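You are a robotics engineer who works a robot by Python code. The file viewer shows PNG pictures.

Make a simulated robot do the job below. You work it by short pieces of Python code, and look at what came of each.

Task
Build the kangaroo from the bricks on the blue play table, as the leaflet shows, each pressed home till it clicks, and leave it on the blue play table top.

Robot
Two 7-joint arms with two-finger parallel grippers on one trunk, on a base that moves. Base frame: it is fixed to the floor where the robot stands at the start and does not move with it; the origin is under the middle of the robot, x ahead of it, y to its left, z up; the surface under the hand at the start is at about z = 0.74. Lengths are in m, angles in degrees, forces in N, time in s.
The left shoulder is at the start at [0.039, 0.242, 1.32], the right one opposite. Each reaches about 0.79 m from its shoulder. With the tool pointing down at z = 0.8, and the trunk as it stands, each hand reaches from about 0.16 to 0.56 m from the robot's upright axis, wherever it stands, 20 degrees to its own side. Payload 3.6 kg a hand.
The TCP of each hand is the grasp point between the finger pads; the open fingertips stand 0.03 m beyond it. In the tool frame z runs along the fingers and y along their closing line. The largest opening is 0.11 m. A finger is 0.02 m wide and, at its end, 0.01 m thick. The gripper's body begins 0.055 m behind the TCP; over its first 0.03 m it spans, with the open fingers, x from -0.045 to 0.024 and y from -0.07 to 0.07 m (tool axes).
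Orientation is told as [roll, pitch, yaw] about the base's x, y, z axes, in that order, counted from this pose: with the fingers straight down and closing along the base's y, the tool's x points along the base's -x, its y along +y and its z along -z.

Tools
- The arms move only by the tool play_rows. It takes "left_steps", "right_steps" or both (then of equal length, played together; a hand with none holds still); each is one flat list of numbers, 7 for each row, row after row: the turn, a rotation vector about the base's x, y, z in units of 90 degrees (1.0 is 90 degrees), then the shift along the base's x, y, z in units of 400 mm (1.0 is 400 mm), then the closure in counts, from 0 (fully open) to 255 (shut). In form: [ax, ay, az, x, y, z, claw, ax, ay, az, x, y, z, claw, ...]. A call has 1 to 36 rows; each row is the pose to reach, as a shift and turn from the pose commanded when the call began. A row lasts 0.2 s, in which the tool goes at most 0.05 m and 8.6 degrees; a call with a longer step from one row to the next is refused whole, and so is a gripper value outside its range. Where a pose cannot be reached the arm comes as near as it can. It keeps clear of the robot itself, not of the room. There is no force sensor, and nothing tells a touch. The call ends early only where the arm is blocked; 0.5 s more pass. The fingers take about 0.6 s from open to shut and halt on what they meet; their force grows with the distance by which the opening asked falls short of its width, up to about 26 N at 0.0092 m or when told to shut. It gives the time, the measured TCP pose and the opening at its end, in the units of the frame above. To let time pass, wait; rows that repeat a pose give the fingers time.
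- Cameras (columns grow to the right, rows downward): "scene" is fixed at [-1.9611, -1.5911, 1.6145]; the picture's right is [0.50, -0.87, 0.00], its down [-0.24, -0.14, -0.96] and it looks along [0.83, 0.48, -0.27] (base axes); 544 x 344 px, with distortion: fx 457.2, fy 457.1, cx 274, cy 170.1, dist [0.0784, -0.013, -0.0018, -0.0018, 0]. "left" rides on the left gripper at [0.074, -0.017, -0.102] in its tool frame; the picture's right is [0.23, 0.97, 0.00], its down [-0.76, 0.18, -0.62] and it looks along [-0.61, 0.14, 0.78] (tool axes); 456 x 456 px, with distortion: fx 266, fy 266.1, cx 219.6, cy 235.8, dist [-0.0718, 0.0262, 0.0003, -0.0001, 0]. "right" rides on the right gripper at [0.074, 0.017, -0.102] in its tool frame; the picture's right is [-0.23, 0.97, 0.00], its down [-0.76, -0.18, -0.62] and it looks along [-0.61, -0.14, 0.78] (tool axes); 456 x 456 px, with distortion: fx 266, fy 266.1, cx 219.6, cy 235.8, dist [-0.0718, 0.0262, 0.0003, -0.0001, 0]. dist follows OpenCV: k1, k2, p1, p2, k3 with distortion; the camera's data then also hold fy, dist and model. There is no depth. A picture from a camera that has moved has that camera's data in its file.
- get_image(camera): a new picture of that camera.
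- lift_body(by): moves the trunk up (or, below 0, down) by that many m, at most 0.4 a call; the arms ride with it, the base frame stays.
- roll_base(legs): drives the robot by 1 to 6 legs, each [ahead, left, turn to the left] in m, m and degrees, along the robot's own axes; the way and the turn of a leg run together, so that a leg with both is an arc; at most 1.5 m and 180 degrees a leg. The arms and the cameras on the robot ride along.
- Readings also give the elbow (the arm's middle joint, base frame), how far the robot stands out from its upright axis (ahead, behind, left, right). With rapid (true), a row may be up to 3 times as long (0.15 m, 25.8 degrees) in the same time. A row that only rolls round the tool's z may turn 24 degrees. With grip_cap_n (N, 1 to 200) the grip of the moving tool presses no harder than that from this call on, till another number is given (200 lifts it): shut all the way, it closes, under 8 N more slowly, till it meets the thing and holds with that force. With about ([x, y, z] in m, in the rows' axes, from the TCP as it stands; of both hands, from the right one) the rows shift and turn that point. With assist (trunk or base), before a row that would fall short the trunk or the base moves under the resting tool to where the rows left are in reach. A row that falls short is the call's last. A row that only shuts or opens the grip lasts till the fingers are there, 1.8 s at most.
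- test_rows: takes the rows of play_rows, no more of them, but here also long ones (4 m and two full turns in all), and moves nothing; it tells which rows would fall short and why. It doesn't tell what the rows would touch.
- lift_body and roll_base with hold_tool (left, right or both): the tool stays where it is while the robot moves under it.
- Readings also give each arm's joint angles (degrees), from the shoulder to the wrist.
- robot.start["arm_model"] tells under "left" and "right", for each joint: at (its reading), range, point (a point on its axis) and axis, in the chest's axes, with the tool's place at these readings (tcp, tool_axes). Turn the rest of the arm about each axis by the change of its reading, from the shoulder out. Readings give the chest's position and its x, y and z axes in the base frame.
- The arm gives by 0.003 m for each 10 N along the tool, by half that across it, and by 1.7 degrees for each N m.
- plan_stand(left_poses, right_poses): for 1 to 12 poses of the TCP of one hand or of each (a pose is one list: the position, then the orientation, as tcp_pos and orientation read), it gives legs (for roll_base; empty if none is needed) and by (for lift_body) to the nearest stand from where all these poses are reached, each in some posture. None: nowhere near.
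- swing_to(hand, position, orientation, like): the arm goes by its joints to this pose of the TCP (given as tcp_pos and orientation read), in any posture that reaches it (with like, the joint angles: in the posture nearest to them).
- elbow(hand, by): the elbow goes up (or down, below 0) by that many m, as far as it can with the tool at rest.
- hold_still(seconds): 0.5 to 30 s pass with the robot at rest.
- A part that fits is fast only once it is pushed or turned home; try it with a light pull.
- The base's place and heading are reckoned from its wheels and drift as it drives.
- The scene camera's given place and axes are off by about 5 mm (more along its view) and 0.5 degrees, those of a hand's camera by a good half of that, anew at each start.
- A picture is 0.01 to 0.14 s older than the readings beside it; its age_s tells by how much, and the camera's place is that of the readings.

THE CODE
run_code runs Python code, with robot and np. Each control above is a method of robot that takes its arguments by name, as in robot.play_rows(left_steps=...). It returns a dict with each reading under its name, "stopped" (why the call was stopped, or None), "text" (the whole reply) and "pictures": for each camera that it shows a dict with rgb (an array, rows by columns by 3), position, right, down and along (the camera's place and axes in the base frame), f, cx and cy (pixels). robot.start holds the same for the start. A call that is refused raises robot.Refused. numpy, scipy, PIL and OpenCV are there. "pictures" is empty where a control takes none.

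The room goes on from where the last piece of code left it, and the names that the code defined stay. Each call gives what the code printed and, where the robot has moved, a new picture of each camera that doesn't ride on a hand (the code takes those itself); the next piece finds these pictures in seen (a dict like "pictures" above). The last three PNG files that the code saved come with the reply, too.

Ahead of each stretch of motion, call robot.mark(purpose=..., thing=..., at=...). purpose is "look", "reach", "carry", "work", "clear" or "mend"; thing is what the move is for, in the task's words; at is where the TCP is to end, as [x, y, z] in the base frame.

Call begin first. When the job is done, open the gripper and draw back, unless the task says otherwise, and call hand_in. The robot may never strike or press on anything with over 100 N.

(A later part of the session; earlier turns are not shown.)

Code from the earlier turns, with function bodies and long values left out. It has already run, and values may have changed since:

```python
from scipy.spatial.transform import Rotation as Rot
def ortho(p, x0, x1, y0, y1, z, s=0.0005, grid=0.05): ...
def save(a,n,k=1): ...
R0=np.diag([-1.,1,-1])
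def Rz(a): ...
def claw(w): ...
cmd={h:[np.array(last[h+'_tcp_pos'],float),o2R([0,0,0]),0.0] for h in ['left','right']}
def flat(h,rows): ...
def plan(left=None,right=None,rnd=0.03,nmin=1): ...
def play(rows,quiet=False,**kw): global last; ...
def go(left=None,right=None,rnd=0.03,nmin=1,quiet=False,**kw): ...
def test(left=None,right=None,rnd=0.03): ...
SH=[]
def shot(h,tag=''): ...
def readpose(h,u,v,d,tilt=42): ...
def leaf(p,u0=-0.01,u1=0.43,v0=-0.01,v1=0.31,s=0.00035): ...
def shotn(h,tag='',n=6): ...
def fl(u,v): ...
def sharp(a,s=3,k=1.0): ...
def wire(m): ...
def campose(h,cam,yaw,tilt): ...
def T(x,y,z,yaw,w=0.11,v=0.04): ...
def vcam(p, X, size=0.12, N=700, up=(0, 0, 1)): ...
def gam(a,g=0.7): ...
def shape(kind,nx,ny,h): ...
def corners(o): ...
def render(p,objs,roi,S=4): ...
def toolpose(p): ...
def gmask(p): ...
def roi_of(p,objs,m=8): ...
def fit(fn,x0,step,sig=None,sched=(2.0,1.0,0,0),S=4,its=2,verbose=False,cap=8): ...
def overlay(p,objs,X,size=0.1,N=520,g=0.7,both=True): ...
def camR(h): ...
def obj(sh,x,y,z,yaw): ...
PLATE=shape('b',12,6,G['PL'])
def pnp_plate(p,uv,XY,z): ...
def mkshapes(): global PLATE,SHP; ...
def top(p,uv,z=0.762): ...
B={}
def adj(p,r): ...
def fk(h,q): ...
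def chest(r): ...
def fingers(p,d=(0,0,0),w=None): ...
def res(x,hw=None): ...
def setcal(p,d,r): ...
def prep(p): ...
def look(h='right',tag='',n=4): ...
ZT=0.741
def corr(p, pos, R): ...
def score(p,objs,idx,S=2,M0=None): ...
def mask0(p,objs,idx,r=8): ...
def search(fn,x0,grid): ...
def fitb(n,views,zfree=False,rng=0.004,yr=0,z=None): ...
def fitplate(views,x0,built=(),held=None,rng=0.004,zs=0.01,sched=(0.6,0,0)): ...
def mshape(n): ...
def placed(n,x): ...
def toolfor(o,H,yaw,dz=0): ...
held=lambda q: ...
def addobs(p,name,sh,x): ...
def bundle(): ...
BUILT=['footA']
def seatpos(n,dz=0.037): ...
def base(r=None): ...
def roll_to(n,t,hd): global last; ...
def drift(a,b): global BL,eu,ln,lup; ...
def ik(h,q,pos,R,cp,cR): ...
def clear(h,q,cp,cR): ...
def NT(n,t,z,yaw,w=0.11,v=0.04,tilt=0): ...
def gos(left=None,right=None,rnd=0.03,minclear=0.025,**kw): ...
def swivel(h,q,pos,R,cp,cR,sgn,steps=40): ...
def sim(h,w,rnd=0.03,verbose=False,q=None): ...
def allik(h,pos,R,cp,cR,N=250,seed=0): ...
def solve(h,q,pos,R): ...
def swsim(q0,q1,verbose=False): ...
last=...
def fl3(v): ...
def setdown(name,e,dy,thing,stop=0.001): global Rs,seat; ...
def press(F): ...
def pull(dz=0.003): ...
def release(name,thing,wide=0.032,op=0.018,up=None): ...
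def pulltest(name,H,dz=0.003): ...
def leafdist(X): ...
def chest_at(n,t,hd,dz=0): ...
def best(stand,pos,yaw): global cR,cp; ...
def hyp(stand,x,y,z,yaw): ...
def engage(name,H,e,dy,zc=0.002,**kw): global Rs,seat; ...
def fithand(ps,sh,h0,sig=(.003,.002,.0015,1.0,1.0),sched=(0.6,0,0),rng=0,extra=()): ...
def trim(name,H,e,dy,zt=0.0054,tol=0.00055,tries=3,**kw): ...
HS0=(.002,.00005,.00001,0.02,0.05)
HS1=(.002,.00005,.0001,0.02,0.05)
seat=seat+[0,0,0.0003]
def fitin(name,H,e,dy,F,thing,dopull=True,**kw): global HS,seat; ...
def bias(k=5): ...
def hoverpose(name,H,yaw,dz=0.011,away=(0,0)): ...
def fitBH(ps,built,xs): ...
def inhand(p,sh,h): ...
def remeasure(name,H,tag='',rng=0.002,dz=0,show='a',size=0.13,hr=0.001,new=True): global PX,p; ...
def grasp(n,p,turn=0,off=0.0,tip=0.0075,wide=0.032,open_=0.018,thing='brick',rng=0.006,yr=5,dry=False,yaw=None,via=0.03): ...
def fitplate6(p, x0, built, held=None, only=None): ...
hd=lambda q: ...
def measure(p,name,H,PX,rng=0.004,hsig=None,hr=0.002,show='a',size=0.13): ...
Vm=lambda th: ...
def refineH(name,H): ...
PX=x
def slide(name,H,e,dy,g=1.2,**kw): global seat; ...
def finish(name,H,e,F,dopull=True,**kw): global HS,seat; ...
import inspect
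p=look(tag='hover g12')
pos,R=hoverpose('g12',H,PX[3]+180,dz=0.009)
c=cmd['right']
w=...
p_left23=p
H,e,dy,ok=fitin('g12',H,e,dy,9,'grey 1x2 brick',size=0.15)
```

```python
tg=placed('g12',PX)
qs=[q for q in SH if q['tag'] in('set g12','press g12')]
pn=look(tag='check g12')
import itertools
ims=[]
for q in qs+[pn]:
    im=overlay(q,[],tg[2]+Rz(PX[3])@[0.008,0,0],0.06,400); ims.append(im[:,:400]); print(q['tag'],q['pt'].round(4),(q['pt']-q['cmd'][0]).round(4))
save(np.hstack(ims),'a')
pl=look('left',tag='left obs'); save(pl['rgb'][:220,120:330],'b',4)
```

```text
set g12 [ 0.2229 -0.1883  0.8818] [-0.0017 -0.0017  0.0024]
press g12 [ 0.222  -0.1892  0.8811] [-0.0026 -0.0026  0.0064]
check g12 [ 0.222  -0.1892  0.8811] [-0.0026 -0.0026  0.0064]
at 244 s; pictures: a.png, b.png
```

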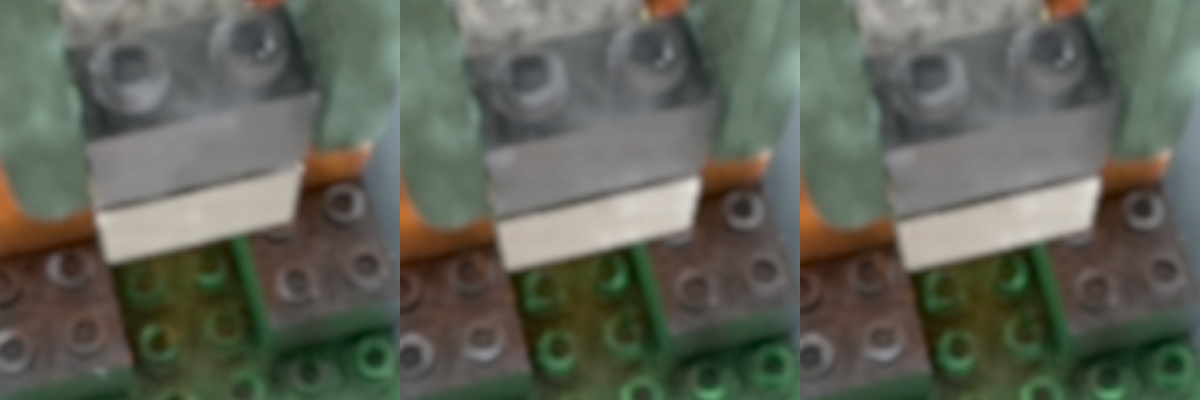

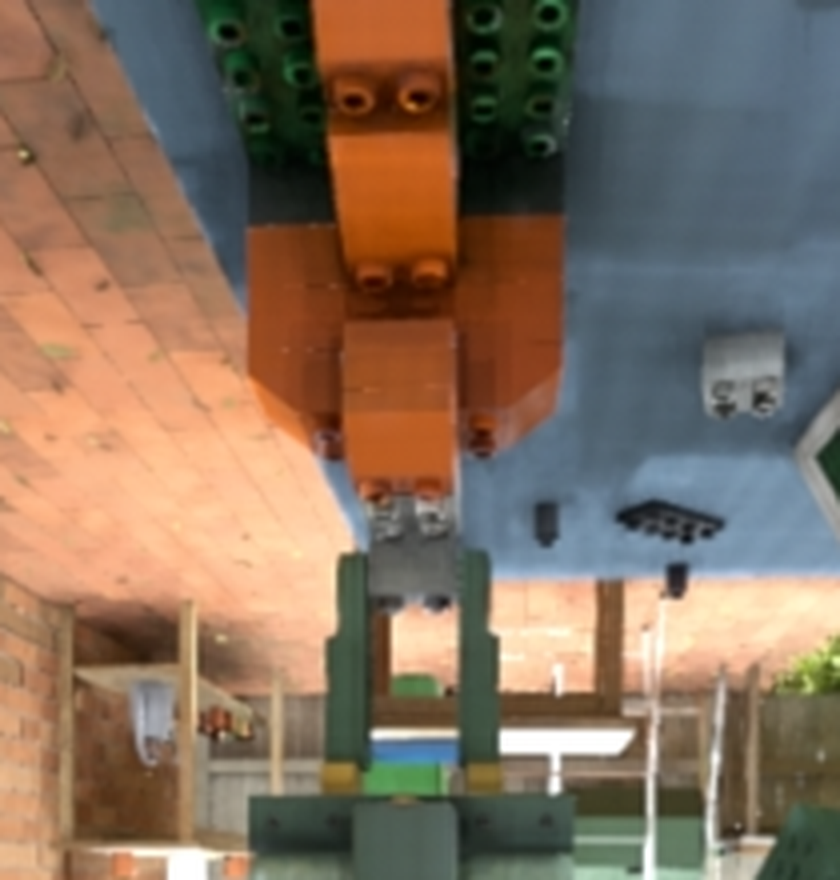

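```python
for q in SH:
    if q['h']=='right' and 'cmd' in q and q['tag'].split(' ')[0] not in ('hover','grip','trim'):
        print(q['tag'].ljust(18), q['pt'].round(4), ((q['pt']-q['cmd'][0])*1e3).round(1))
print(HS0,HS1)
```

```text
at dark1           [ 0.1996 -0.3768  0.7783] [0.4 1.7 2.1]
seat footA         [ 0.2031 -0.1629  0.7858] [ 0.  -0.8  3.7]
press footA        [ 0.2027 -0.1621  0.7845] [-0.4 -0.1  6.9]
press footA 2      [ 0.2031 -0.1616  0.7836] [ 0.1  0.4 10. ]
press footA 3      [ 0.2032 -0.1609  0.7828] [ 0.2  1.2 12.2]
pull footA         [ 0.2033 -0.1604  0.7861] [0.3 1.6 1. ]
after footA        [ 0.2248 -0.1881  0.8909] [-0.2  1.9  0.9]
standB             [ 0.2936 -0.2345  0.8909] [0.4 1.9 0.9]
far survey         [ 0.5859 -0.4205  1.1215] [0.9 0.3 1.5]
set footB          [ 0.2628 -0.1817  0.7874] [-0.2  2.3  2.4]
press footB        [ 0.2631 -0.1832  0.7841] [ 0.1  0.9 10. ]
pull footB         [ 0.2628 -0.1833  0.7877] [-0.1  0.8  0.7]
standC             [ 0.2735 -0.0644  0.8687] [-0.7 -0.2  0.4]
set tail23         [ 0.2559 -0.1187  0.7891] [-0.1  0.9  5.4]
press tail23       [ 0.2557 -0.1191  0.787 ] [-0.2  0.6 12.7]
above tail23       [ 0.2544 -0.121   0.7881] [-0.9 -0.8  1. ]
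above tail23       [ 0.2532 -0.1199  0.7869] [-2.   0.3  1.1]
set tail23         [ 0.2551 -0.1202  0.7866] [-1.3 -0.1  3.3]
press tail23       [ 0.255  -0.1206  0.7843] [-1.4 -0.4  7.6]
press tail23       [ 0.2543 -0.1206  0.7818] [-2.  -0.4  8.4]
pull tail23        [ 0.2545 -0.119   0.7861] [-1.8  1.1  1.8]
set tailtip        [ 0.2699 -0.0861  0.7888] [-1.7 -0.3  3.5]
press tailtip      [ 0.2692 -0.0868  0.7849] [-2.4 -1.   4.2]
press tailtip      [ 0.2692 -0.0867  0.7849] [-2.4 -0.9  7.2]
pull tailtip       [ 0.2702 -0.0853  0.7876] [-1.4  0.5  1.3]
set tailsl         [ 0.254  -0.122   0.8032] [-3.3 -1.4  2.3]
press tailsl       [ 0.2539 -0.1225  0.8022] [-3.4 -1.9 10.5]
pull tailsl        [ 0.2539 -0.1215  0.8027] [-3.4 -0.9  0.5]
set legA           [ 0.211  -0.1439  0.8068] [-2.3  0.2  3.8]
press legA         [ 0.2104 -0.1447  0.8016] [-2.9 -0.6  5.8]
pull legA          [ 0.2107 -0.1452  0.8044] [-2.6 -1.1 -0.3]
set legB           [ 0.2693 -0.1697  0.8069] [-3.5 -2.8  3.7]
press legB         [ 0.2708 -0.1686  0.8022] [-2.  -1.7  6.2]
pull legB          [ 0.2705 -0.1677  0.8051] [-2.3 -0.8  1. ]
set hip            [ 0.2411 -0.1606  0.8244] [-0.8 -1.7  1.4]
press hip          [ 0.2384 -0.1613  0.822 ] [-3.6 -2.5 10.1]
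pull hip           [ 0.2396 -0.1608  0.8249] [-2.3 -2.   1.7]
set body24         [ 0.2401 -0.1558  0.8467] [-2.4 -0.8  3. ]
press body24       [ 0.2395 -0.156   0.8437] [-3.  -1.   7.3]
pull body24        [ 0.2395 -0.1554  0.8457] [-3.  -0.4  0.9]
set thighA         [ 0.2091 -0.1446  0.8436] [-4.2 -1.7  1.6]
press thighA       [ 0.2087 -0.1434  0.8392] [-4.6 -0.5  4.4]
pull thighA        [ 0.2091 -0.145   0.8419] [-4.2 -2.1  0.4]
set thighB         [ 0.269  -0.1694  0.8437] [-3.9 -1.4  3.2]
press thighB       [ 0.2681 -0.1702  0.839 ] [-4.8 -2.3  5.6]
pull thighB        [ 0.2692 -0.1701  0.8431] [-3.7 -2.2  1.9]
standD             [ 0.1771 -0.2029  0.9031] [-1.6 -1.4  0.5]
set belly          [ 0.2353 -0.1679  0.8675] [-0.5 -3.   5.5]
slide belly        [ 0.2334 -0.166   0.8663] [-1.8 -1.7  3. ]
press belly        [ 0.233  -0.1653  0.8627] [-2.1 -1.   6.4]
pull belly         [ 0.2333 -0.166   0.8652] [-1.9 -1.7  1.5]
set backsl         [ 0.2464 -0.1365  0.8653] [-0.2 -2.6  2.8]
press backsl       [ 0.2457 -0.1372  0.8625] [-0.9 -3.2  7.1]
pull backsl        [ 0.2457 -0.1364  0.864 ] [-0.9 -2.5  0.9]
set g12            [ 0.2229 -0.1883  0.8818] [-1.7 -1.7  2.4]
press g12          [ 0.222  -0.1892  0.8811] [-2.6 -2.6  6.4]
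check g12          [ 0.222  -0.1892  0.8811] [-2.6 -2.6  6.4]
(0.002, 5e-05, 1e-05, 0.02, 0.05) (0.002, 5e-05, 0.0001, 0.02, 0.05)
at 244 s; pictures: none, as the robot has not moved
```

```python
sh=mshape('g12')[0]
for q in [q for q in SH if q['tag'] in('hover g12','trim g12','set g12','press g12','check g12')][1:]:
    hd=lambda qq:inhand(qq,sh,H)
    x,s,rr=fitplate([q],PX,BUILT,hd,rng=0.003,sched=(0.8,0.3))
    out=[]
    for only in (None,['belly'],['belly','backsl']):
        x6,s,rr=fitplate6(q,x,BUILT,hd,only=only)
        h,s2,r2=fithand([q],sh,H,sig=(0.002,0.001,1e-5,0.02,0.5),rng=0,extra=[obj(PLATE,*x6[:4])]+[placed(m,x6[:4]) for m in BUILT])
        o=inhand(q,sh,h); tg=placed('g12',x6[:4]); ee=Rz(-x6[3])@(o[2]-tg[2])*1e3
        yy=(Rot.from_matrix(o[1]@tg[1].T).as_euler('zyx',degrees=True)[0]+45)%90-45
        out.append('%s yaw %.2f'%(ee.round(2),yy))
    print(q['tag'],(h[:3]*1e3).round(2),h[4].round(2),' | '.join(out))
```

```text
hover g12 [ 0.13  0.34 34.99] 0.18 [-0.06  0.94 10.56] yaw 0.08 | [-0.25  0.96 10.29] yaw 0.20 | [-0.06  0.91 10.57] yaw 0.12
trim g12 [ 0.07  0.33 34.99] 0.47 [-0.64 -0.3   4.7 ] yaw 0.27 | [-1.12  0.01  3.63] yaw 0.19 | [-0.54 -0.24  5.07] yaw 0.40
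trim g12 [3.000e-02 3.500e-01 3.499e+01] 0.35 [-0.58 -0.05  5.9 ] yaw 0.35 | [-1.09  0.14  4.85] yaw 0.40 | [-0.68 -0.12  5.82] yaw 0.06
trim g12 [ 0.16  0.27 34.99] 0.23 [-0.18  0.44  5.25] yaw 0.11 | [-0.86  0.72  3.73] yaw 0.75 | [-0.3   0.54  5.09] yaw 0.82
set g12 [ 0.05  0.3  34.99] 0.18 [0.17 0.3  3.66] yaw 0.38 | [0.34 0.15 3.97] yaw 0.63 | [0.1  0.27 3.5 ] yaw 0.46
press g12 [ 0.05  0.31 34.99] -0.04 [0.18 0.26 3.01] yaw 0.36 | [-0.2   0.29  2.28] yaw 0.35 | [-0.08  0.33  2.62] yaw 0.39
check g12 [ 0.08  0.3  34.99] -0.07 [0.07 0.32 2.86] yaw 0.47 | [-0.03  0.21  2.59] yaw 0.27 | [-0.11  0.29  2.52] yaw 0.27
at 244 s; pictures: none, as the robot has not moved
```

```python
robot.mark(purpose='work',thing='grey 1x2 brick',at=fl3(seat))
seat=seat+Rz(PX[3])@[-0.0007,-0.0004,0]
go(right=[[seat+[0,0,0.0025],Rs,255,0.002]],nmin=3)
H,e,dy=remeasure('g12',H,'slide',size=0.1)
```

```text
right tcp [ 0.2217 -0.1877  0.8806] ori [0.2, -0.2, 67.6] w 0.0309 err mm [-2.8 -1.9  0.7] rot [ 0.3  0.1 -0.4] q [37.9, 32.5, -78.4, 115.4, 76.0, -110.1, 36.3]
plate [   0.2377   -0.1498    0.742  -112.3832] [ 0.37 -0.01] [0.56] hand [0.0001 0.0349] [0.54] | off [-0.49 -0.06  1.93] yaw 0.14 (-180) pt-cmd [-1.3 -0.8  1.9]
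at 245 s; pictures: scene, a.png
```

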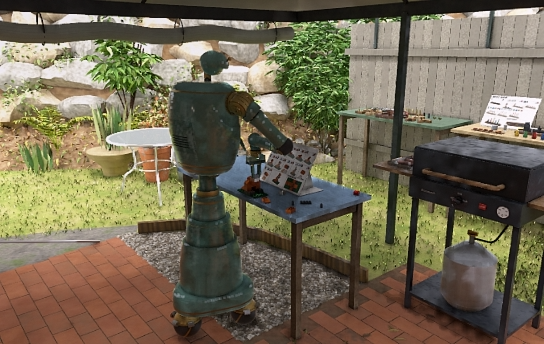

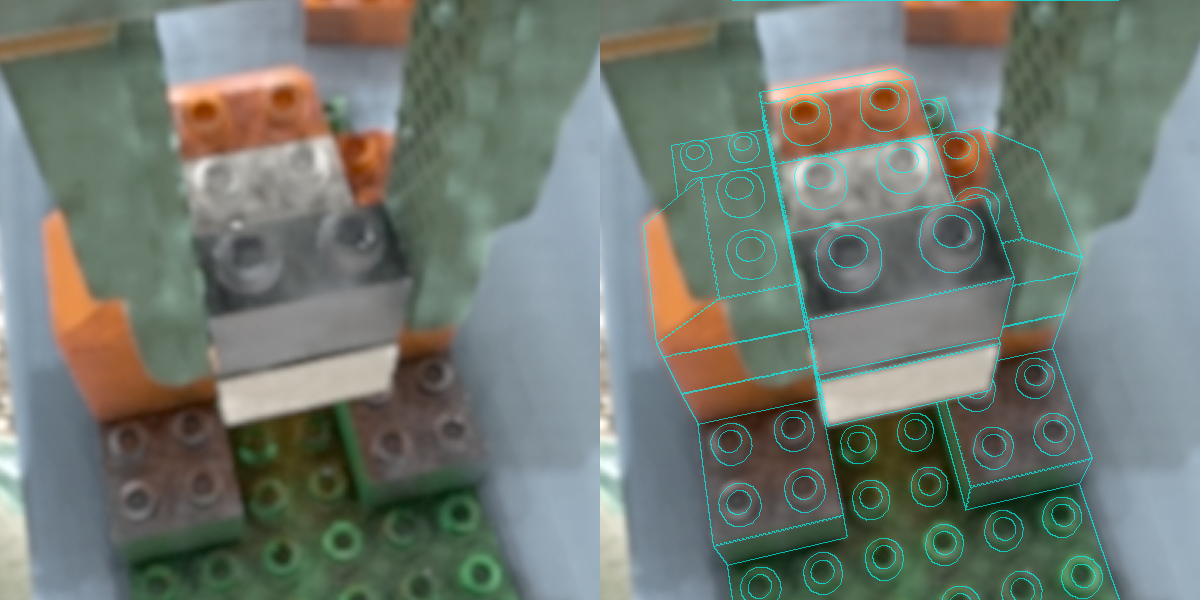

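```python
H,e,dy,ok=finish('g12',H,e,8,size=0.1); print(ok)
```

```text
right tcp [ 0.2233 -0.1877  0.8767] ori [0.2, -0.1, 67.8] w 0.0309 err mm [-1.2 -1.9  2.2] rot [ 0.2  0.1 -0.2] q [37.6, 32.4, -78.4, 114.7, 75.3, -109.3, 35.5]
plate [   0.2371   -0.1501    0.7408 -112.0809] [ 0.57 -0.26] [0.56] hand [0.    0.035] [0.53] | off [-0.65 -0.04 -1.12] yaw 0.01 (-180) pt-cmd [-1.7 -1.1  3. ]
travel 3.05
right tcp [ 0.2219 -0.1875  0.8795] ori [0.2, -0.1, 67.8] w 0.0309 err mm [-2.6 -1.7 -0.4] rot [ 0.2  0.1 -0.2] q [37.8, 32.6, -78.4, 115.5, 75.9, -109.9, 36.2]
plate [   0.2363   -0.15      0.7427 -112.1239] [-0.67  0.24] [0.58] hand [0.0001 0.035 ] [0.55] | off [-0.7   0.03 -0.19] yaw -0.13 (180) pt-cmd [-2.5 -0.8  0.5]
CAME OFF
False
at 246 s; pictures: scene, b.png, c.png
```

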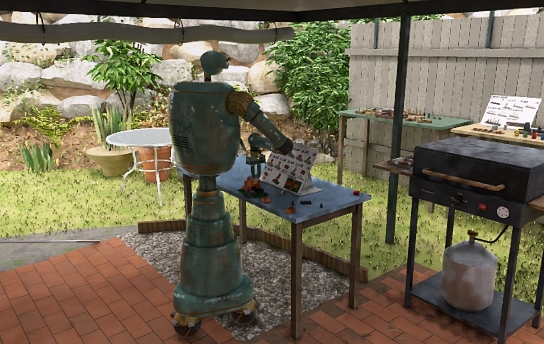

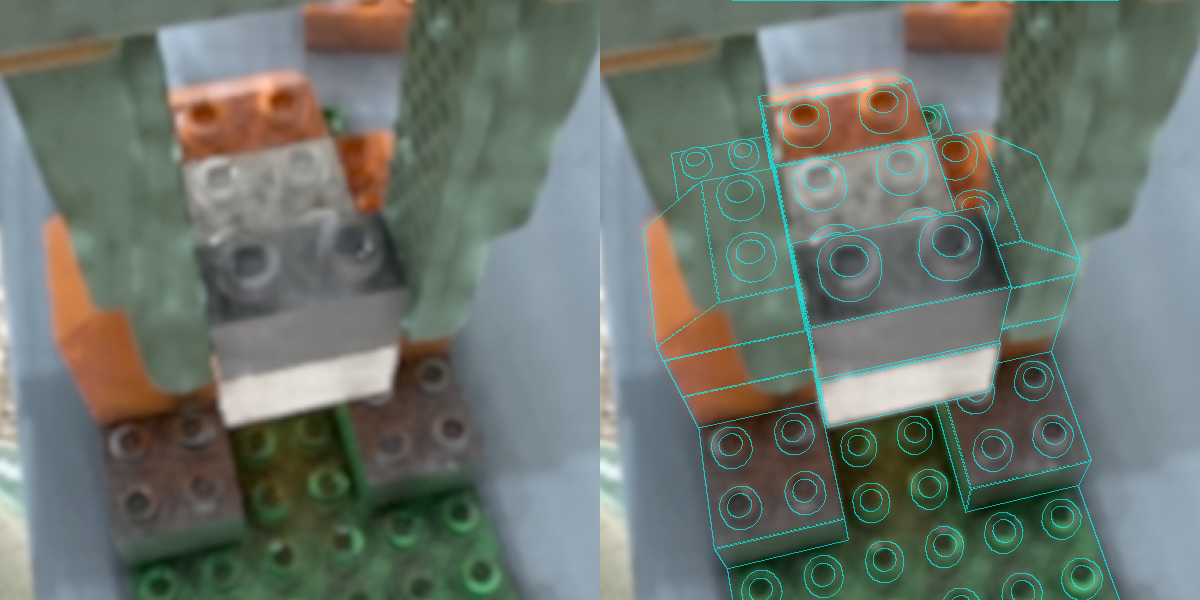

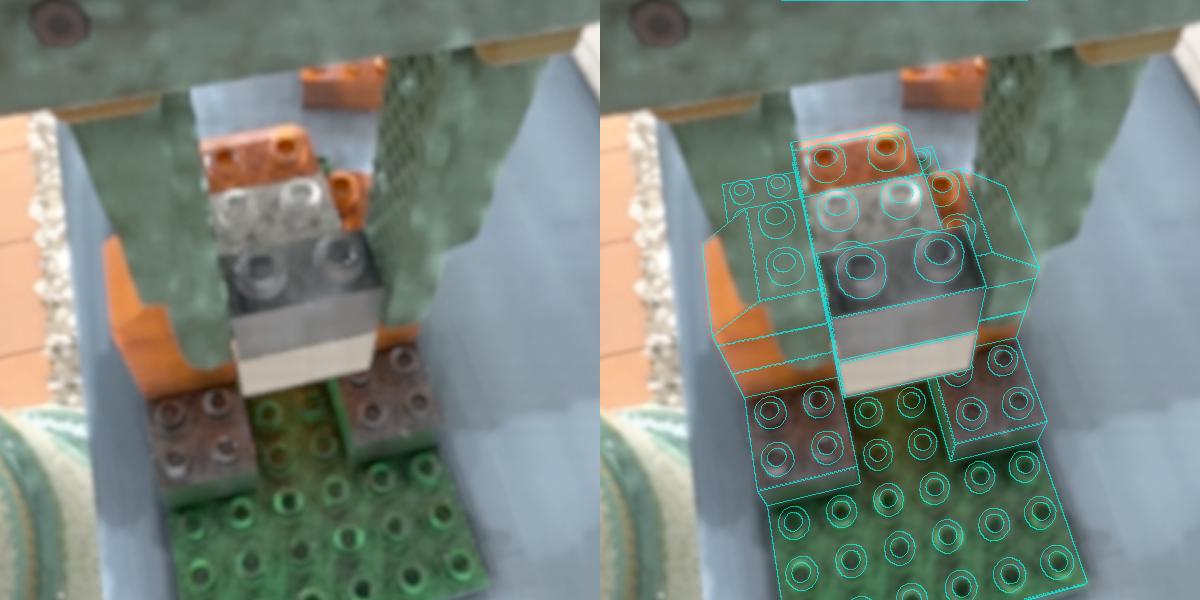

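```python
qs=[q for q in SH if q['tag'] in('slide g12','press g12','pull g12')][-3:]
ims=[]
for q in qs:
    o=inhand(q,sh,H); im=overlay(q,[],o[2]+Rz(PX[3])@[0.008,0,0],0.06,400); ims.append(im[:,:400])
    hd=lambda qq:inhand(qq,sh,H)
    x,s,rr=fitplate([q],PX,BUILT,hd,rng=0.003,sched=(0.8,0.3))
    x6,s,rr=fitplate6(q,x,BUILT,hd,only=['belly','backsl'])
    tg=placed('g12',x6[:4]); print(q['tag'],(Rz(-x6[3])@(o[2]-tg[2])*1e3).round(2),x6.round(4))
save(np.hstack(ims),'a'); print(seat,cmd['right'][0]); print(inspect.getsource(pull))
```

```text
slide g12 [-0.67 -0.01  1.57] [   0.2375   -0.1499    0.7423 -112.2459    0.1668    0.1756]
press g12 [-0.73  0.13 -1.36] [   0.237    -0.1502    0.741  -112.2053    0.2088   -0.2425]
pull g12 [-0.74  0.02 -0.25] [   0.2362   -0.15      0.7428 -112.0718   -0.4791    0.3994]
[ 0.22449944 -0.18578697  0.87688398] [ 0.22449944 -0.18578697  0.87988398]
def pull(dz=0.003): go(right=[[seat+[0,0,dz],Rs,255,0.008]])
at 246 s; pictures: a.png
```

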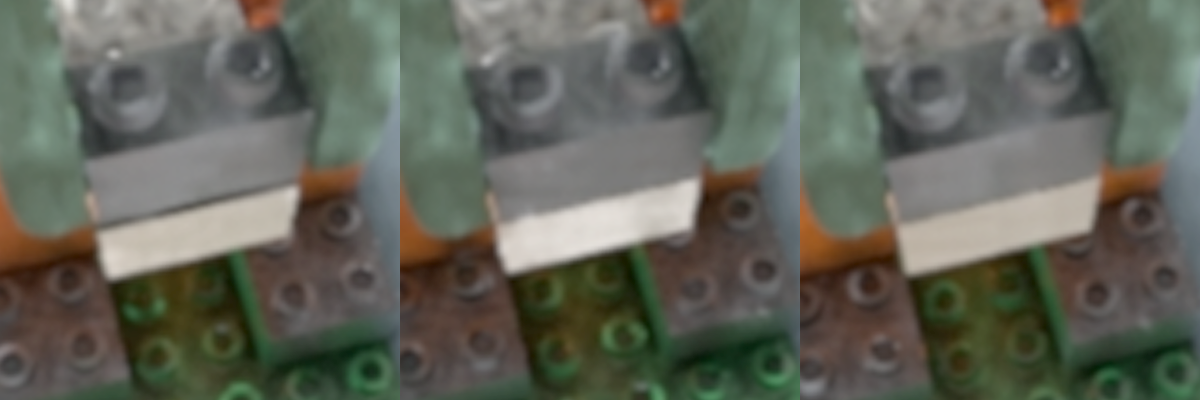

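```python
save(ortho(p_left23,0.25,0.45,-0.13,0.09,ZT+0.019,s=0.0004),'a')
print(last['left_tcp_pos'],last['left_orientation'],last['left_elbow'],last['left_joint angles'])
print(cmd['left'])
```

```text
[0.3388, 0.0443, 0.9667] [17.2, -53.1, -139.1] [0.3018, 0.3619, 1.2745] [87.7, 45.4, -129.5, 97.0, -30.8, 46.4, 39.0]
[array([0.33402833, 0.04667812, 0.96569141]), array([[ 0.45622348,  0.80666403, -0.37570372],
       [ 0.39345289, -0.56154968, -0.72791262],
       [-0.79815723,  0.18426912, -0.57357644]]), np.float64(0.0)]
at 246 s; pictures: a.png
```

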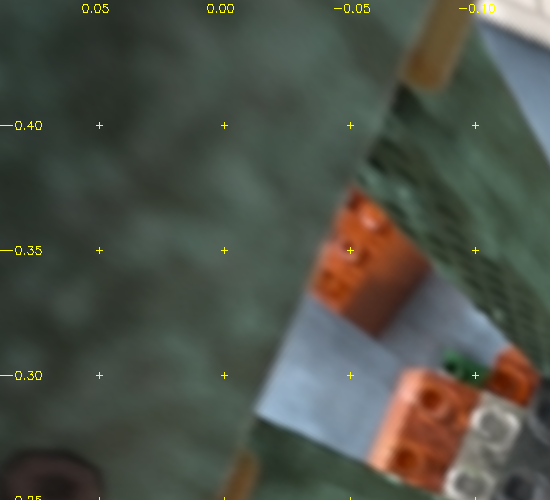

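```python
robot.mark(purpose='work',thing='grey 1x2 brick',at=fl3(seat))
go(right=[[seat-[0,0,0.0036],Rs,255,0.008]])
robot.mark(purpose='clear',thing='grey 1x2 brick',at=fl3(seat+[0,0,0.04]))
play({'right':[[seat-[0,0,0.0005],Rs,255],[seat-[0,0,0.0005],Rs,claw(0.046)]]},quiet=True); BUILT.append('g12')
B['o23l']=['23',0.353,-0.047,ZT,145.0]
c=cmd['right']; b=B['o23l']
hv=T(b[1],b[2],0.84,b[4],0.05,0.035); hv[0]-=bias()
w=[[c[0]+[0,0,0.042],c[1],claw(0.046),0.02],
   [np.array([0.31,-0.09,0.915]),Rz(120)@R0,claw(0.05),0.03],hv]
cl=cmd['left']; wl=[[cl[0]-cl[1][:,2]*0.15,cl[1],cl[2],0.035]]
cp,cR=chest(last); print(sim('right',w,0.025))
print(test(left=wl,right=w,rnd=0.025) if False else '')
rows=plan(wl,w,0.025); 
for a,b_ in zip(rows['left'],rows['right']): print(a[0].round(3),b_[0].round(3))
```

```text
right tcp [ 0.2222 -0.1879  0.8783] ori [0.2, -0.2, 67.8] w 0.0309 err mm [-2.3 -2.1  5. ] rot [ 0.3  0.1 -0.2] q [37.5, 32.4, -78.4, 114.8, 75.1, -109.1, 35.5]
min clearance arm,wrist,hand [0.199 0.152 0.102] end [0.199 0.152 0.102] elbow [ 0.187 -0.272  1.098] q [ 48.  -3. -80.  64.  73. -97. -58.]
[ 47.82536325  -2.97705142 -79.61003168  64.031231    73.13310587
 -96.50605418 -58.25036794]

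[0.335 0.048 0.967] [ 0.224 -0.186  0.887]
[0.336 0.051 0.969] [ 0.225 -0.185  0.906]
[0.339 0.055 0.973] [ 0.231 -0.178  0.918]
[0.341 0.061 0.977] [ 0.239 -0.169  0.918]
[0.345 0.068 0.982] [ 0.247 -0.16   0.917]
[0.349 0.076 0.989] [ 0.255 -0.151  0.917]
[0.353 0.084 0.995] [ 0.264 -0.142  0.917]
[0.358 0.093 1.002] [ 0.272 -0.133  0.917]
[0.362 0.101 1.009] [ 0.28  -0.124  0.916]
[0.367 0.11  1.015] [ 0.288 -0.115  0.916]
[0.371 0.118 1.022] [ 0.296 -0.106  0.916]
[0.375 0.127 1.029] [ 0.304 -0.097  0.915]
[0.38  0.135 1.035] [ 0.313 -0.088  0.909]
[0.383 0.142 1.041] [ 0.323 -0.077  0.893]
[0.386 0.147 1.045] [ 0.333 -0.067  0.876]
[0.388 0.151 1.048] [ 0.344 -0.057  0.859]
[0.39  0.154 1.05 ] [ 0.352 -0.05   0.846]
[0.39  0.156 1.052] [ 0.355 -0.046  0.84 ]
at 247 s; pictures: scene
```

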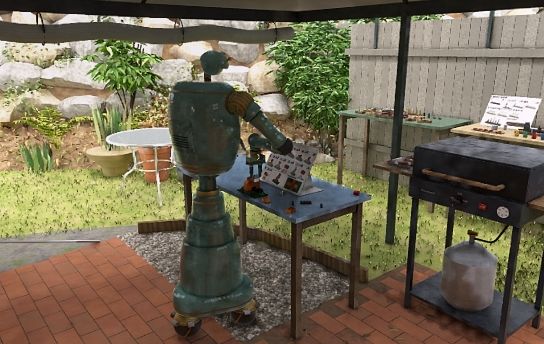

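```python
robot.mark(purpose='reach',thing='orange 2x3 brick',at=fl3([b[1],b[2],0.776]))
gos(left=wl,right=w,rnd=0.025)
p=look(tag='hover o23l'); save(p['rgb'],'b',1.5)
x,s,rr=fitb('o23l',[p],rng=0.010,yr=10); print(x.round(4),rr); B['o23l'][1:]=list(x)
print(grasp('o23l',p,turn=0,tip=0.0045,off=0.0,open_=0.014,thing='orange 2x3 brick',dry=True,rng=0.003))
```

```text
left tcp [0.3941 0.1518 1.0528] ori [17.2, -53.1, -139.1] w 0.1099 err mm [ 3.7 -4.1  1.1] rot [ 0.2  0.4 -0.4] q [96.3, 60.0, -124.0, 90.4, -46.7, 76.0, 34.4]
right tcp [ 0.3535 -0.0475  0.8405] ori [0.2, -0.1, 144.5] w 0.0494 err mm [-1.6 -1.2  0.5] rot [-0.1  0.2 -0.5] q [48.4, -2.7, -81.0, 64.2, 74.0, -95.8, -57.3]
[ 3.545000e-01 -4.750000e-02  7.410000e-01  1.431312e+02] [0.59]
o23l [ 3.545000e-01 -4.750000e-02  7.410000e-01  1.430984e+02] [0.59] free z 0.7392
(array([ 0.35696885, -0.04601701,  0.7745    ]), array([[ 0.79966749, -0.6004431 ,  0.        ],
       [-0.6004431 , -0.79966749,  0.        ],
       [ 0.        ,  0.        , -1.        ]]))
at 251 s; pictures: scene, b.png, a.png
```

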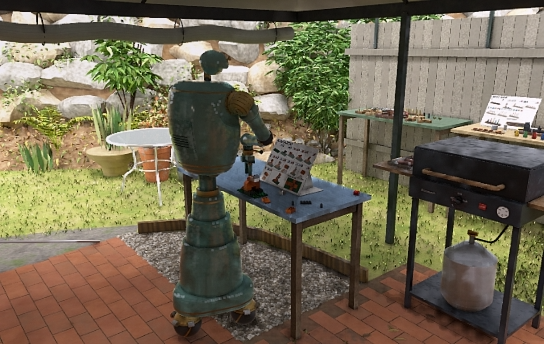

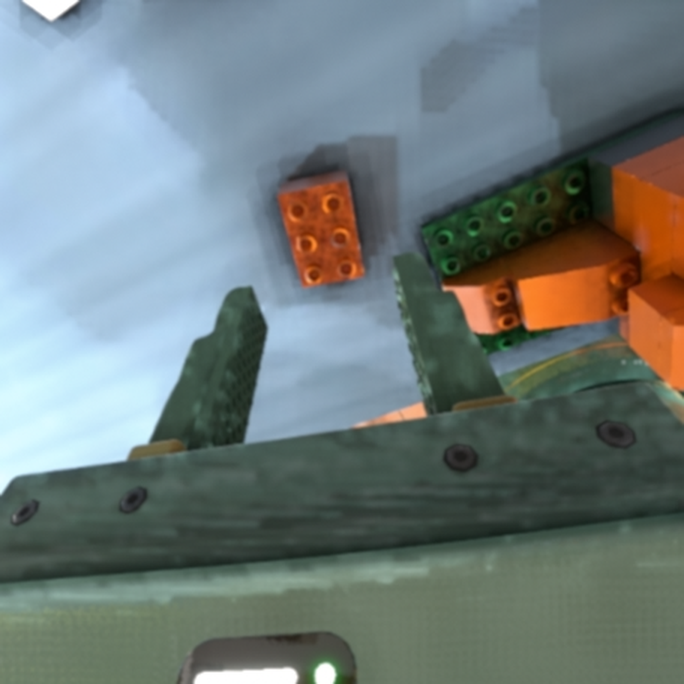

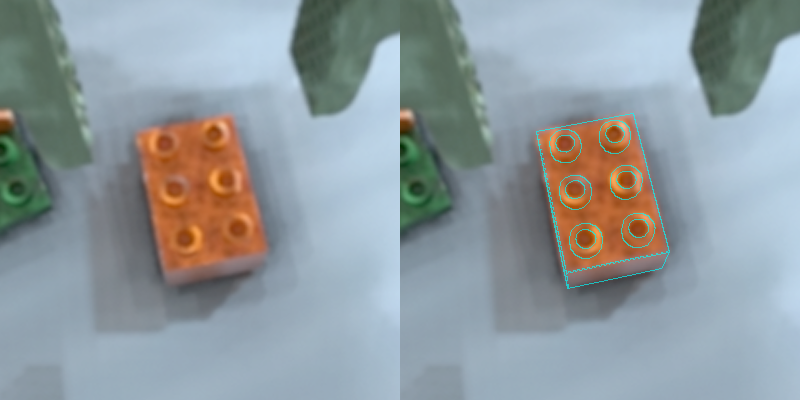

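```python
H=grasp('o23l',p,turn=0,tip=0.0045,off=0.0,open_=0.014,thing='orange 2x3 brick',rng=0.003)
print(SH[-1]['pt'])
pos,R=hoverpose('chest',H,PX[3]+180,dz=0.009,away=(-0.0035,0))
c=cmd['right']; X_=Rz(PX[3])@np.array([1.,0,0])
w=[[c[0]+[0,0,0.075],c[1],255,0.035],
   [pos-X_*0.07+[0.01,0,0.028],Rz(88)@R0,255,0.035],
   [pos-X_*0.002+[0,0,0.022],R,255,0.025],[pos,R,255,0.012]]
for r_ in plan(None,w,0.025)['right']: print(r_[0].round(3), (Rz(-PX[3])@(r_[0]-PX[:3])/0.016+[6,3,0]).round(1)[:2])
```

```text
o23l [ 3.545000e-01 -4.750000e-02  7.410000e-01  1.431433e+02] [0.59] free z 0.7401
right tcp [ 0.3558 -0.0476  0.7748] ori [0.0, -0.2, 142.6] w 0.0308 err mm [-1.2 -1.6  0.3] rot [ 0.1  0.2 -0.5] q [44.8, -9.5, -82.2, 44.5, 66.8, -80.2, -69.1]
in hand [ 0.0004  0.0004  0.0349 -0.3511  0.1084] [0.71]
[ 0.35443911 -0.0480246   0.77603828]
[ 0.357 -0.046  0.786] [-2.8  7.5]
[ 0.357 -0.046  0.812] [-2.8  7.5]
[ 0.355 -0.047  0.846] [-2.7  7.4]
[ 0.346 -0.051  0.858] [-2.3  7. ]
[ 0.338 -0.056  0.865] [-1.8  6.6]
[ 0.329 -0.06   0.872] [-1.4  6.2]
[ 0.32  -0.065  0.878] [-0.9  5.8]
[ 0.312 -0.069  0.885] [-0.4  5.4]
[ 0.303 -0.074  0.892] [0. 5.]
[ 0.294 -0.078  0.899] [0.5 4.6]
[ 0.286 -0.083  0.906] [1.  4.2]
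[ 0.277 -0.088  0.912] [1.5 3.9]
[ 0.27  -0.097  0.914] [2.2 3.7]
[ 0.263 -0.11   0.913] [3.1 3.5]
[ 0.255 -0.123  0.911] [4.  3.4]
[ 0.248 -0.136  0.91 ] [4.9 3.3]
[ 0.241 -0.147  0.904] [5.7 3.2]
[ 0.239 -0.153  0.896] [6.1 3.1]
[ 0.238 -0.153  0.887] [6.2 3.1]
at 253 s; pictures: scene, a.png, b.png
```

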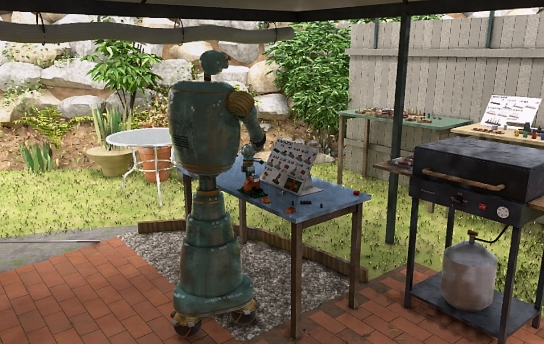

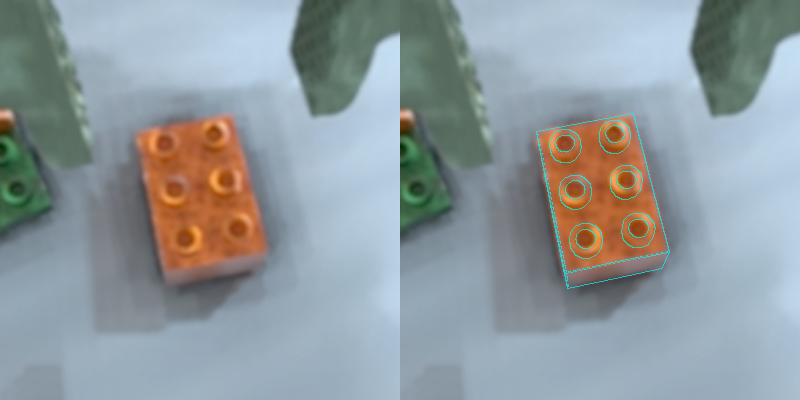

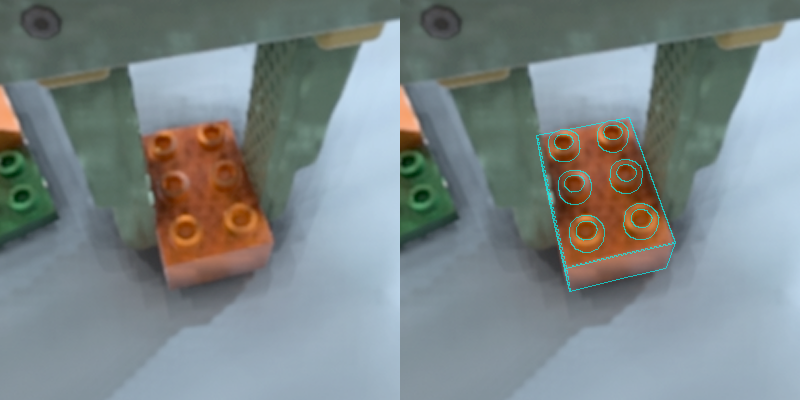

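```python
robot.mark(purpose='carry',thing='orange 2x3 brick',at=fl3(pos-[0,0,0.009]))
gos(right=w,rnd=0.025)
HS=HS0; H,e,dy=remeasure('chest',H,'hover',rng=0.004,size=0.15,show='c'); H,e,dy=refineH('chest',H)
```

```text
right tcp [ 0.2368 -0.1549  0.8883] ori [0.2, 0.0, 67.5] w 0.0309 err mm [-1.5 -1.6  1.7] rot [ 0.1  0.2 -0.4] q [38.1, 25.6, -76.9, 111.3, 78.2, -115.1, 39.3]
plate [   0.237    -0.1503    0.7401 -112.0458] [ 0.29 -0.17] [0.54] hand [0.0005 0.0349] [0.72] | off [-3.37  1.    9.83] yaw -0.30 (180) pt-cmd [-1.2 -1.5  1.2]
H z: planned 34.9, reading 34.8, grip picture 35.7, hover picture 36.2 -> 35.3
plate [   0.2371   -0.1503    0.7399 -112.0082] [ 0.3  -0.14] [0.54] hand [0.0003 0.0353] [0.71] | off [-3.55  0.99  9.66] yaw -0.33 (180) pt-cmd [-1.2 -1.5  1.2]
at 257 s; pictures: scene, c.png
```

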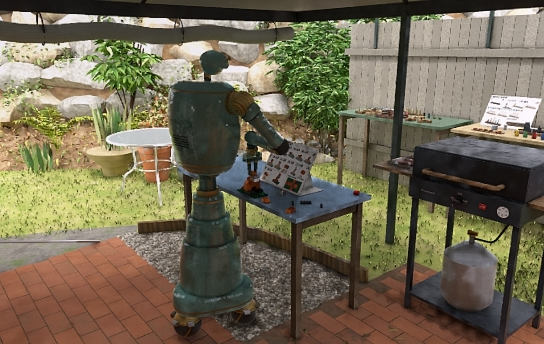

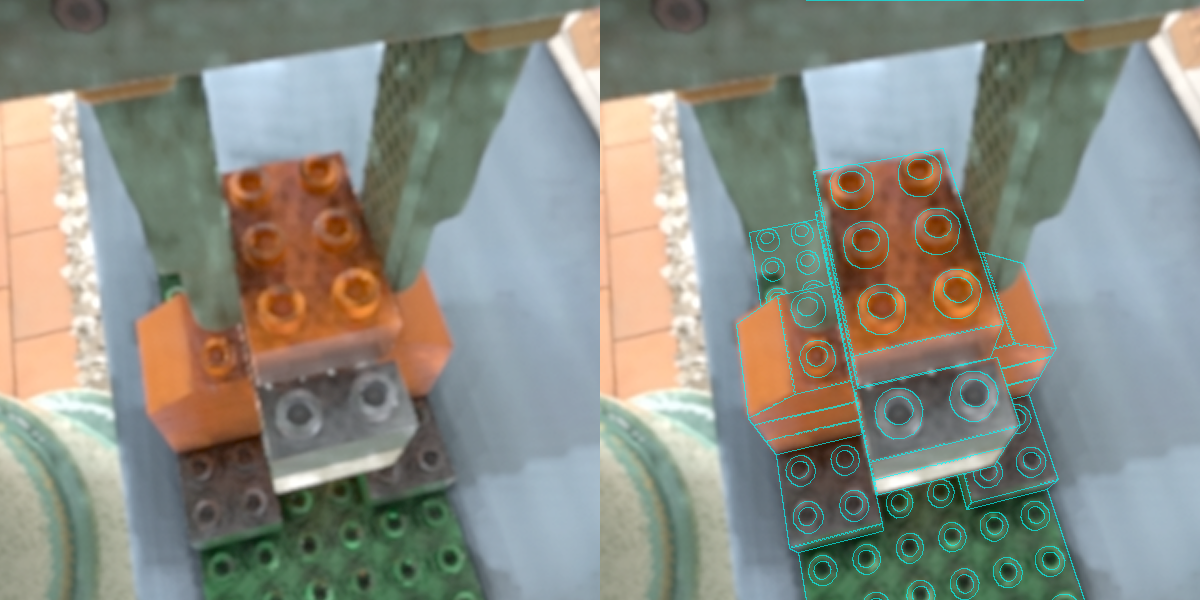

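```python
H=np.array(H); H[0]+=(H[2]-0.0350)*0.6; H[2]=0.0350
H,e,dy=remeasure('chest',H,new=False,rng=0,show=None,hr=0)
robot.mark(purpose='work',thing='orange 2x3 brick',at=fl3(cmd['right'][0]-e))
HS=HS0
H,e,dy=trim('chest',H,e,dy,size=0.13)
H,e,dy=engage('chest',H,e,dy,size=0.13)
```

```text
plate [   0.237    -0.1503    0.7399 -112.0136] [ 0.29 -0.16] [0.54] hand [0.0004 0.035 ] [0.71] | off [-3.39  1.02  9.93] yaw -0.34 (180) pt-cmd [-1.2 -1.5  1.2]
plate [   0.2372   -0.1504    0.7406 -111.9987] [ 0.3  -0.21] [0.52] hand [0.0005 0.035 ] [0.67] | off [-0.29 -0.34  5.52] yaw -0.30 (180) pt-cmd [-1.5 -1.4  2. ]
right tcp [ 0.2354 -0.1569  0.8799] ori [0.2, 0.0, 67.5] w 0.0309 err mm [-1.  -0.8  1.2] rot [ 0.1  0.2 -0.8] q [37.3, 26.0, -77.0, 110.8, 76.7, -113.8, 38.1]
plate [   0.2368   -0.1507    0.7409 -111.9993] [ 0.12 -0.05] [0.55] hand [0.0005 0.035 ] [0.64] | off [-0.08  0.03  3.76] yaw -0.29 (180) pt-cmd [-1.7 -1.7  3.9]
at 259 s; pictures: scene, a.png
```

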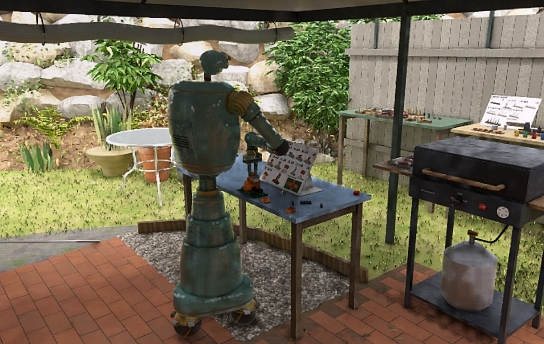

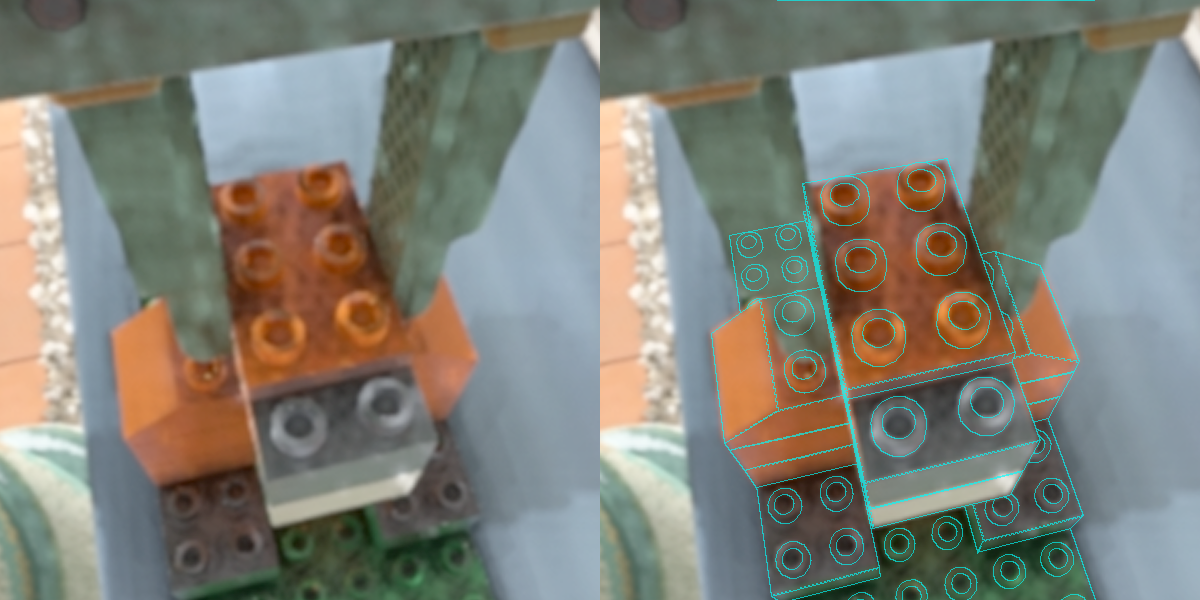

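```python
H,e,dy,ok=finish('chest',H,e,23,size=0.13); print(ok)
```

```text
right tcp [ 0.2356 -0.1568  0.8771] ori [0.4, -0.2, 67.7] w 0.0309 err mm [-0.8 -0.7  7. ] rot [ 0.3  0.3 -0.6] q [36.9, 26.0, -76.9, 110.1, 75.8, -112.6, 36.9]
plate [   0.2388   -0.1489    0.74   -112.0556] [ 0.05 -0.  ] [0.55] hand [0.0004 0.0351] [0.63] | off [-0.05  0.03 -0.17] yaw -0.30 (180) pt-cmd [ 0.1 -0.2  7.8]
travel 3.93
right tcp [ 0.2359 -0.1591  0.8794] ori [0.4, 0.2, 67.5] w 0.0309 err mm [-0.5 -3.  -0.6] rot [-0.   0.4 -0.8] q [37.2, 26.2, -77.0, 110.7, 76.5, -113.4, 37.8]
plate [   0.2369   -0.1504    0.7417 -112.0698] [-0.34  0.22] [0.56] hand [0.0003 0.0352] [0.61] | off [ 0.14 -0.08  0.02] yaw -0.31 (180) pt-cmd [-1.9 -1.8 -0.1]
FAST
True
at 260 s; pictures: scene, b.png, c.png
```

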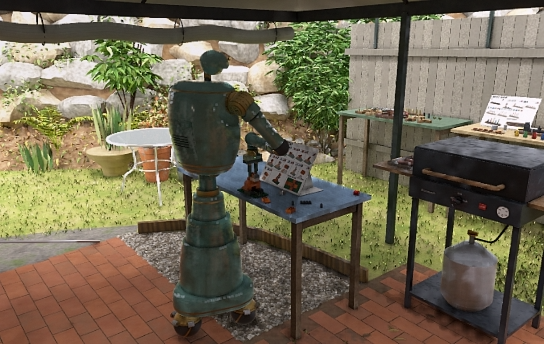

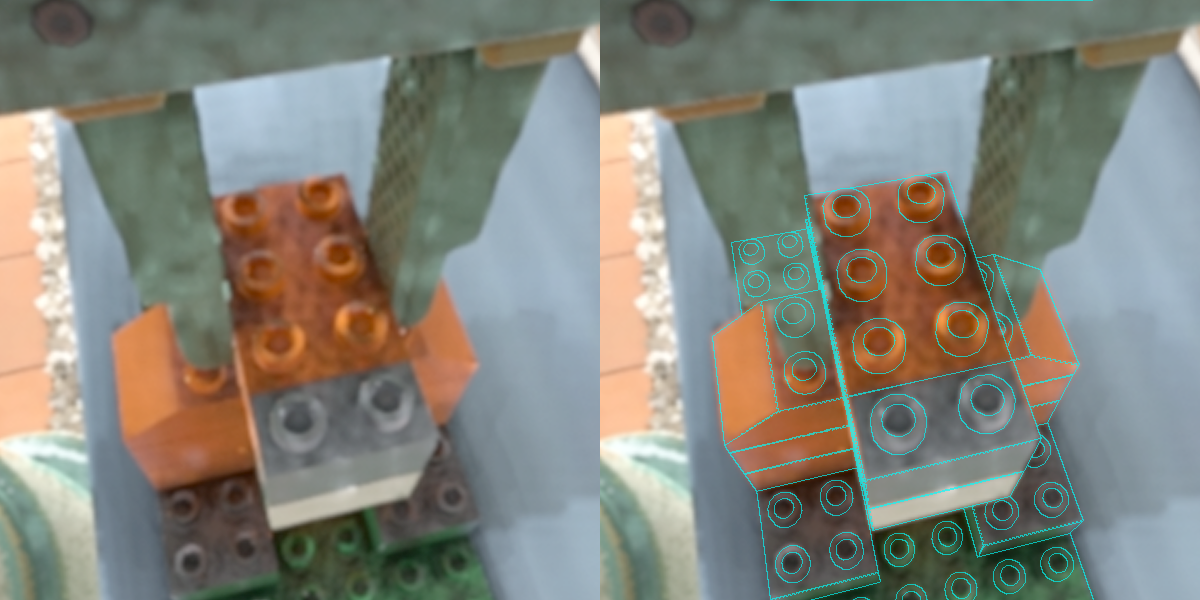

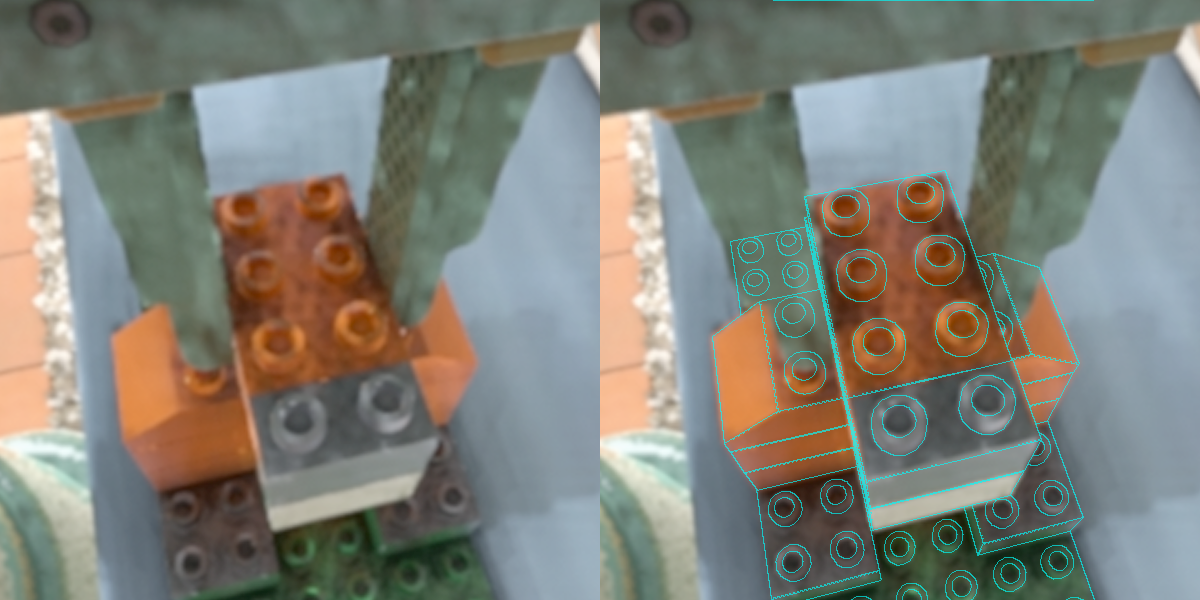

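```python
print([(i,q['h'],q['tag']) for i,q in enumerate(SH[:30])])
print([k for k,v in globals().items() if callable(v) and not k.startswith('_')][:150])
import os; print(sorted(os.listdir('.')))
```

```text
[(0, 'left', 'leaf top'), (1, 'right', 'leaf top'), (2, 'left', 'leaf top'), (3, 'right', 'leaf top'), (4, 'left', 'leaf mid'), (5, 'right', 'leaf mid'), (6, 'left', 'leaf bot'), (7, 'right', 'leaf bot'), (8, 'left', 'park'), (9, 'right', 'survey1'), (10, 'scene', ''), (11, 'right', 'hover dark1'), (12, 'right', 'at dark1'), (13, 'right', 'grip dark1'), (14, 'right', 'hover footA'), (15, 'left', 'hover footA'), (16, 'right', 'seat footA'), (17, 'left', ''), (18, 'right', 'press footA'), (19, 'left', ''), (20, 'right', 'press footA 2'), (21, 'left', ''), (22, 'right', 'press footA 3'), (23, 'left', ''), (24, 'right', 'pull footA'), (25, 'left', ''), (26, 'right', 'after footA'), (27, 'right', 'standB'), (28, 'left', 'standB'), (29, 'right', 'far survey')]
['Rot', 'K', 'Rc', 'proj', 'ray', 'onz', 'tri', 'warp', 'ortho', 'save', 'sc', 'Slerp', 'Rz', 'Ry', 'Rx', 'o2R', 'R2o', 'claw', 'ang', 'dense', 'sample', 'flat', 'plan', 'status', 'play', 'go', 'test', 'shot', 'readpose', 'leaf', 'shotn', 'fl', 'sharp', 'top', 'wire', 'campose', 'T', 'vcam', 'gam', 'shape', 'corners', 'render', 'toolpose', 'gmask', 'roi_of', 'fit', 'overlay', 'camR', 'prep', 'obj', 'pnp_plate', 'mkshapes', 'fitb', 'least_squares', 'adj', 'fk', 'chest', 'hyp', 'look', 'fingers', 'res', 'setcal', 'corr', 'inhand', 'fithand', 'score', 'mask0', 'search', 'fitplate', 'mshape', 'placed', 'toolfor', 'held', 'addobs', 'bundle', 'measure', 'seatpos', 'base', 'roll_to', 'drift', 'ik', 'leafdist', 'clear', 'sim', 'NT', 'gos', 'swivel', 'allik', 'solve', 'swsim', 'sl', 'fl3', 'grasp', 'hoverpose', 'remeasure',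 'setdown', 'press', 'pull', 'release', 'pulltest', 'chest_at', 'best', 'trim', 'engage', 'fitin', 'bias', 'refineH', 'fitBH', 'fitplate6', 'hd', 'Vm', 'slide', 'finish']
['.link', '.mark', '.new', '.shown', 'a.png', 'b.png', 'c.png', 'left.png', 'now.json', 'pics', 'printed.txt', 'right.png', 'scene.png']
at 260 s; pictures: none, as the robot has not moved
```

```python
save(np.hstack([SH[4]['rgb'],SH[5]['rgb']]),'a',1.6)
save(np.hstack([SH[6]['rgb'],SH[7]['rgb']]),'b',1.6)
```

```text
at 260 s; pictures: a.png, b.png
```

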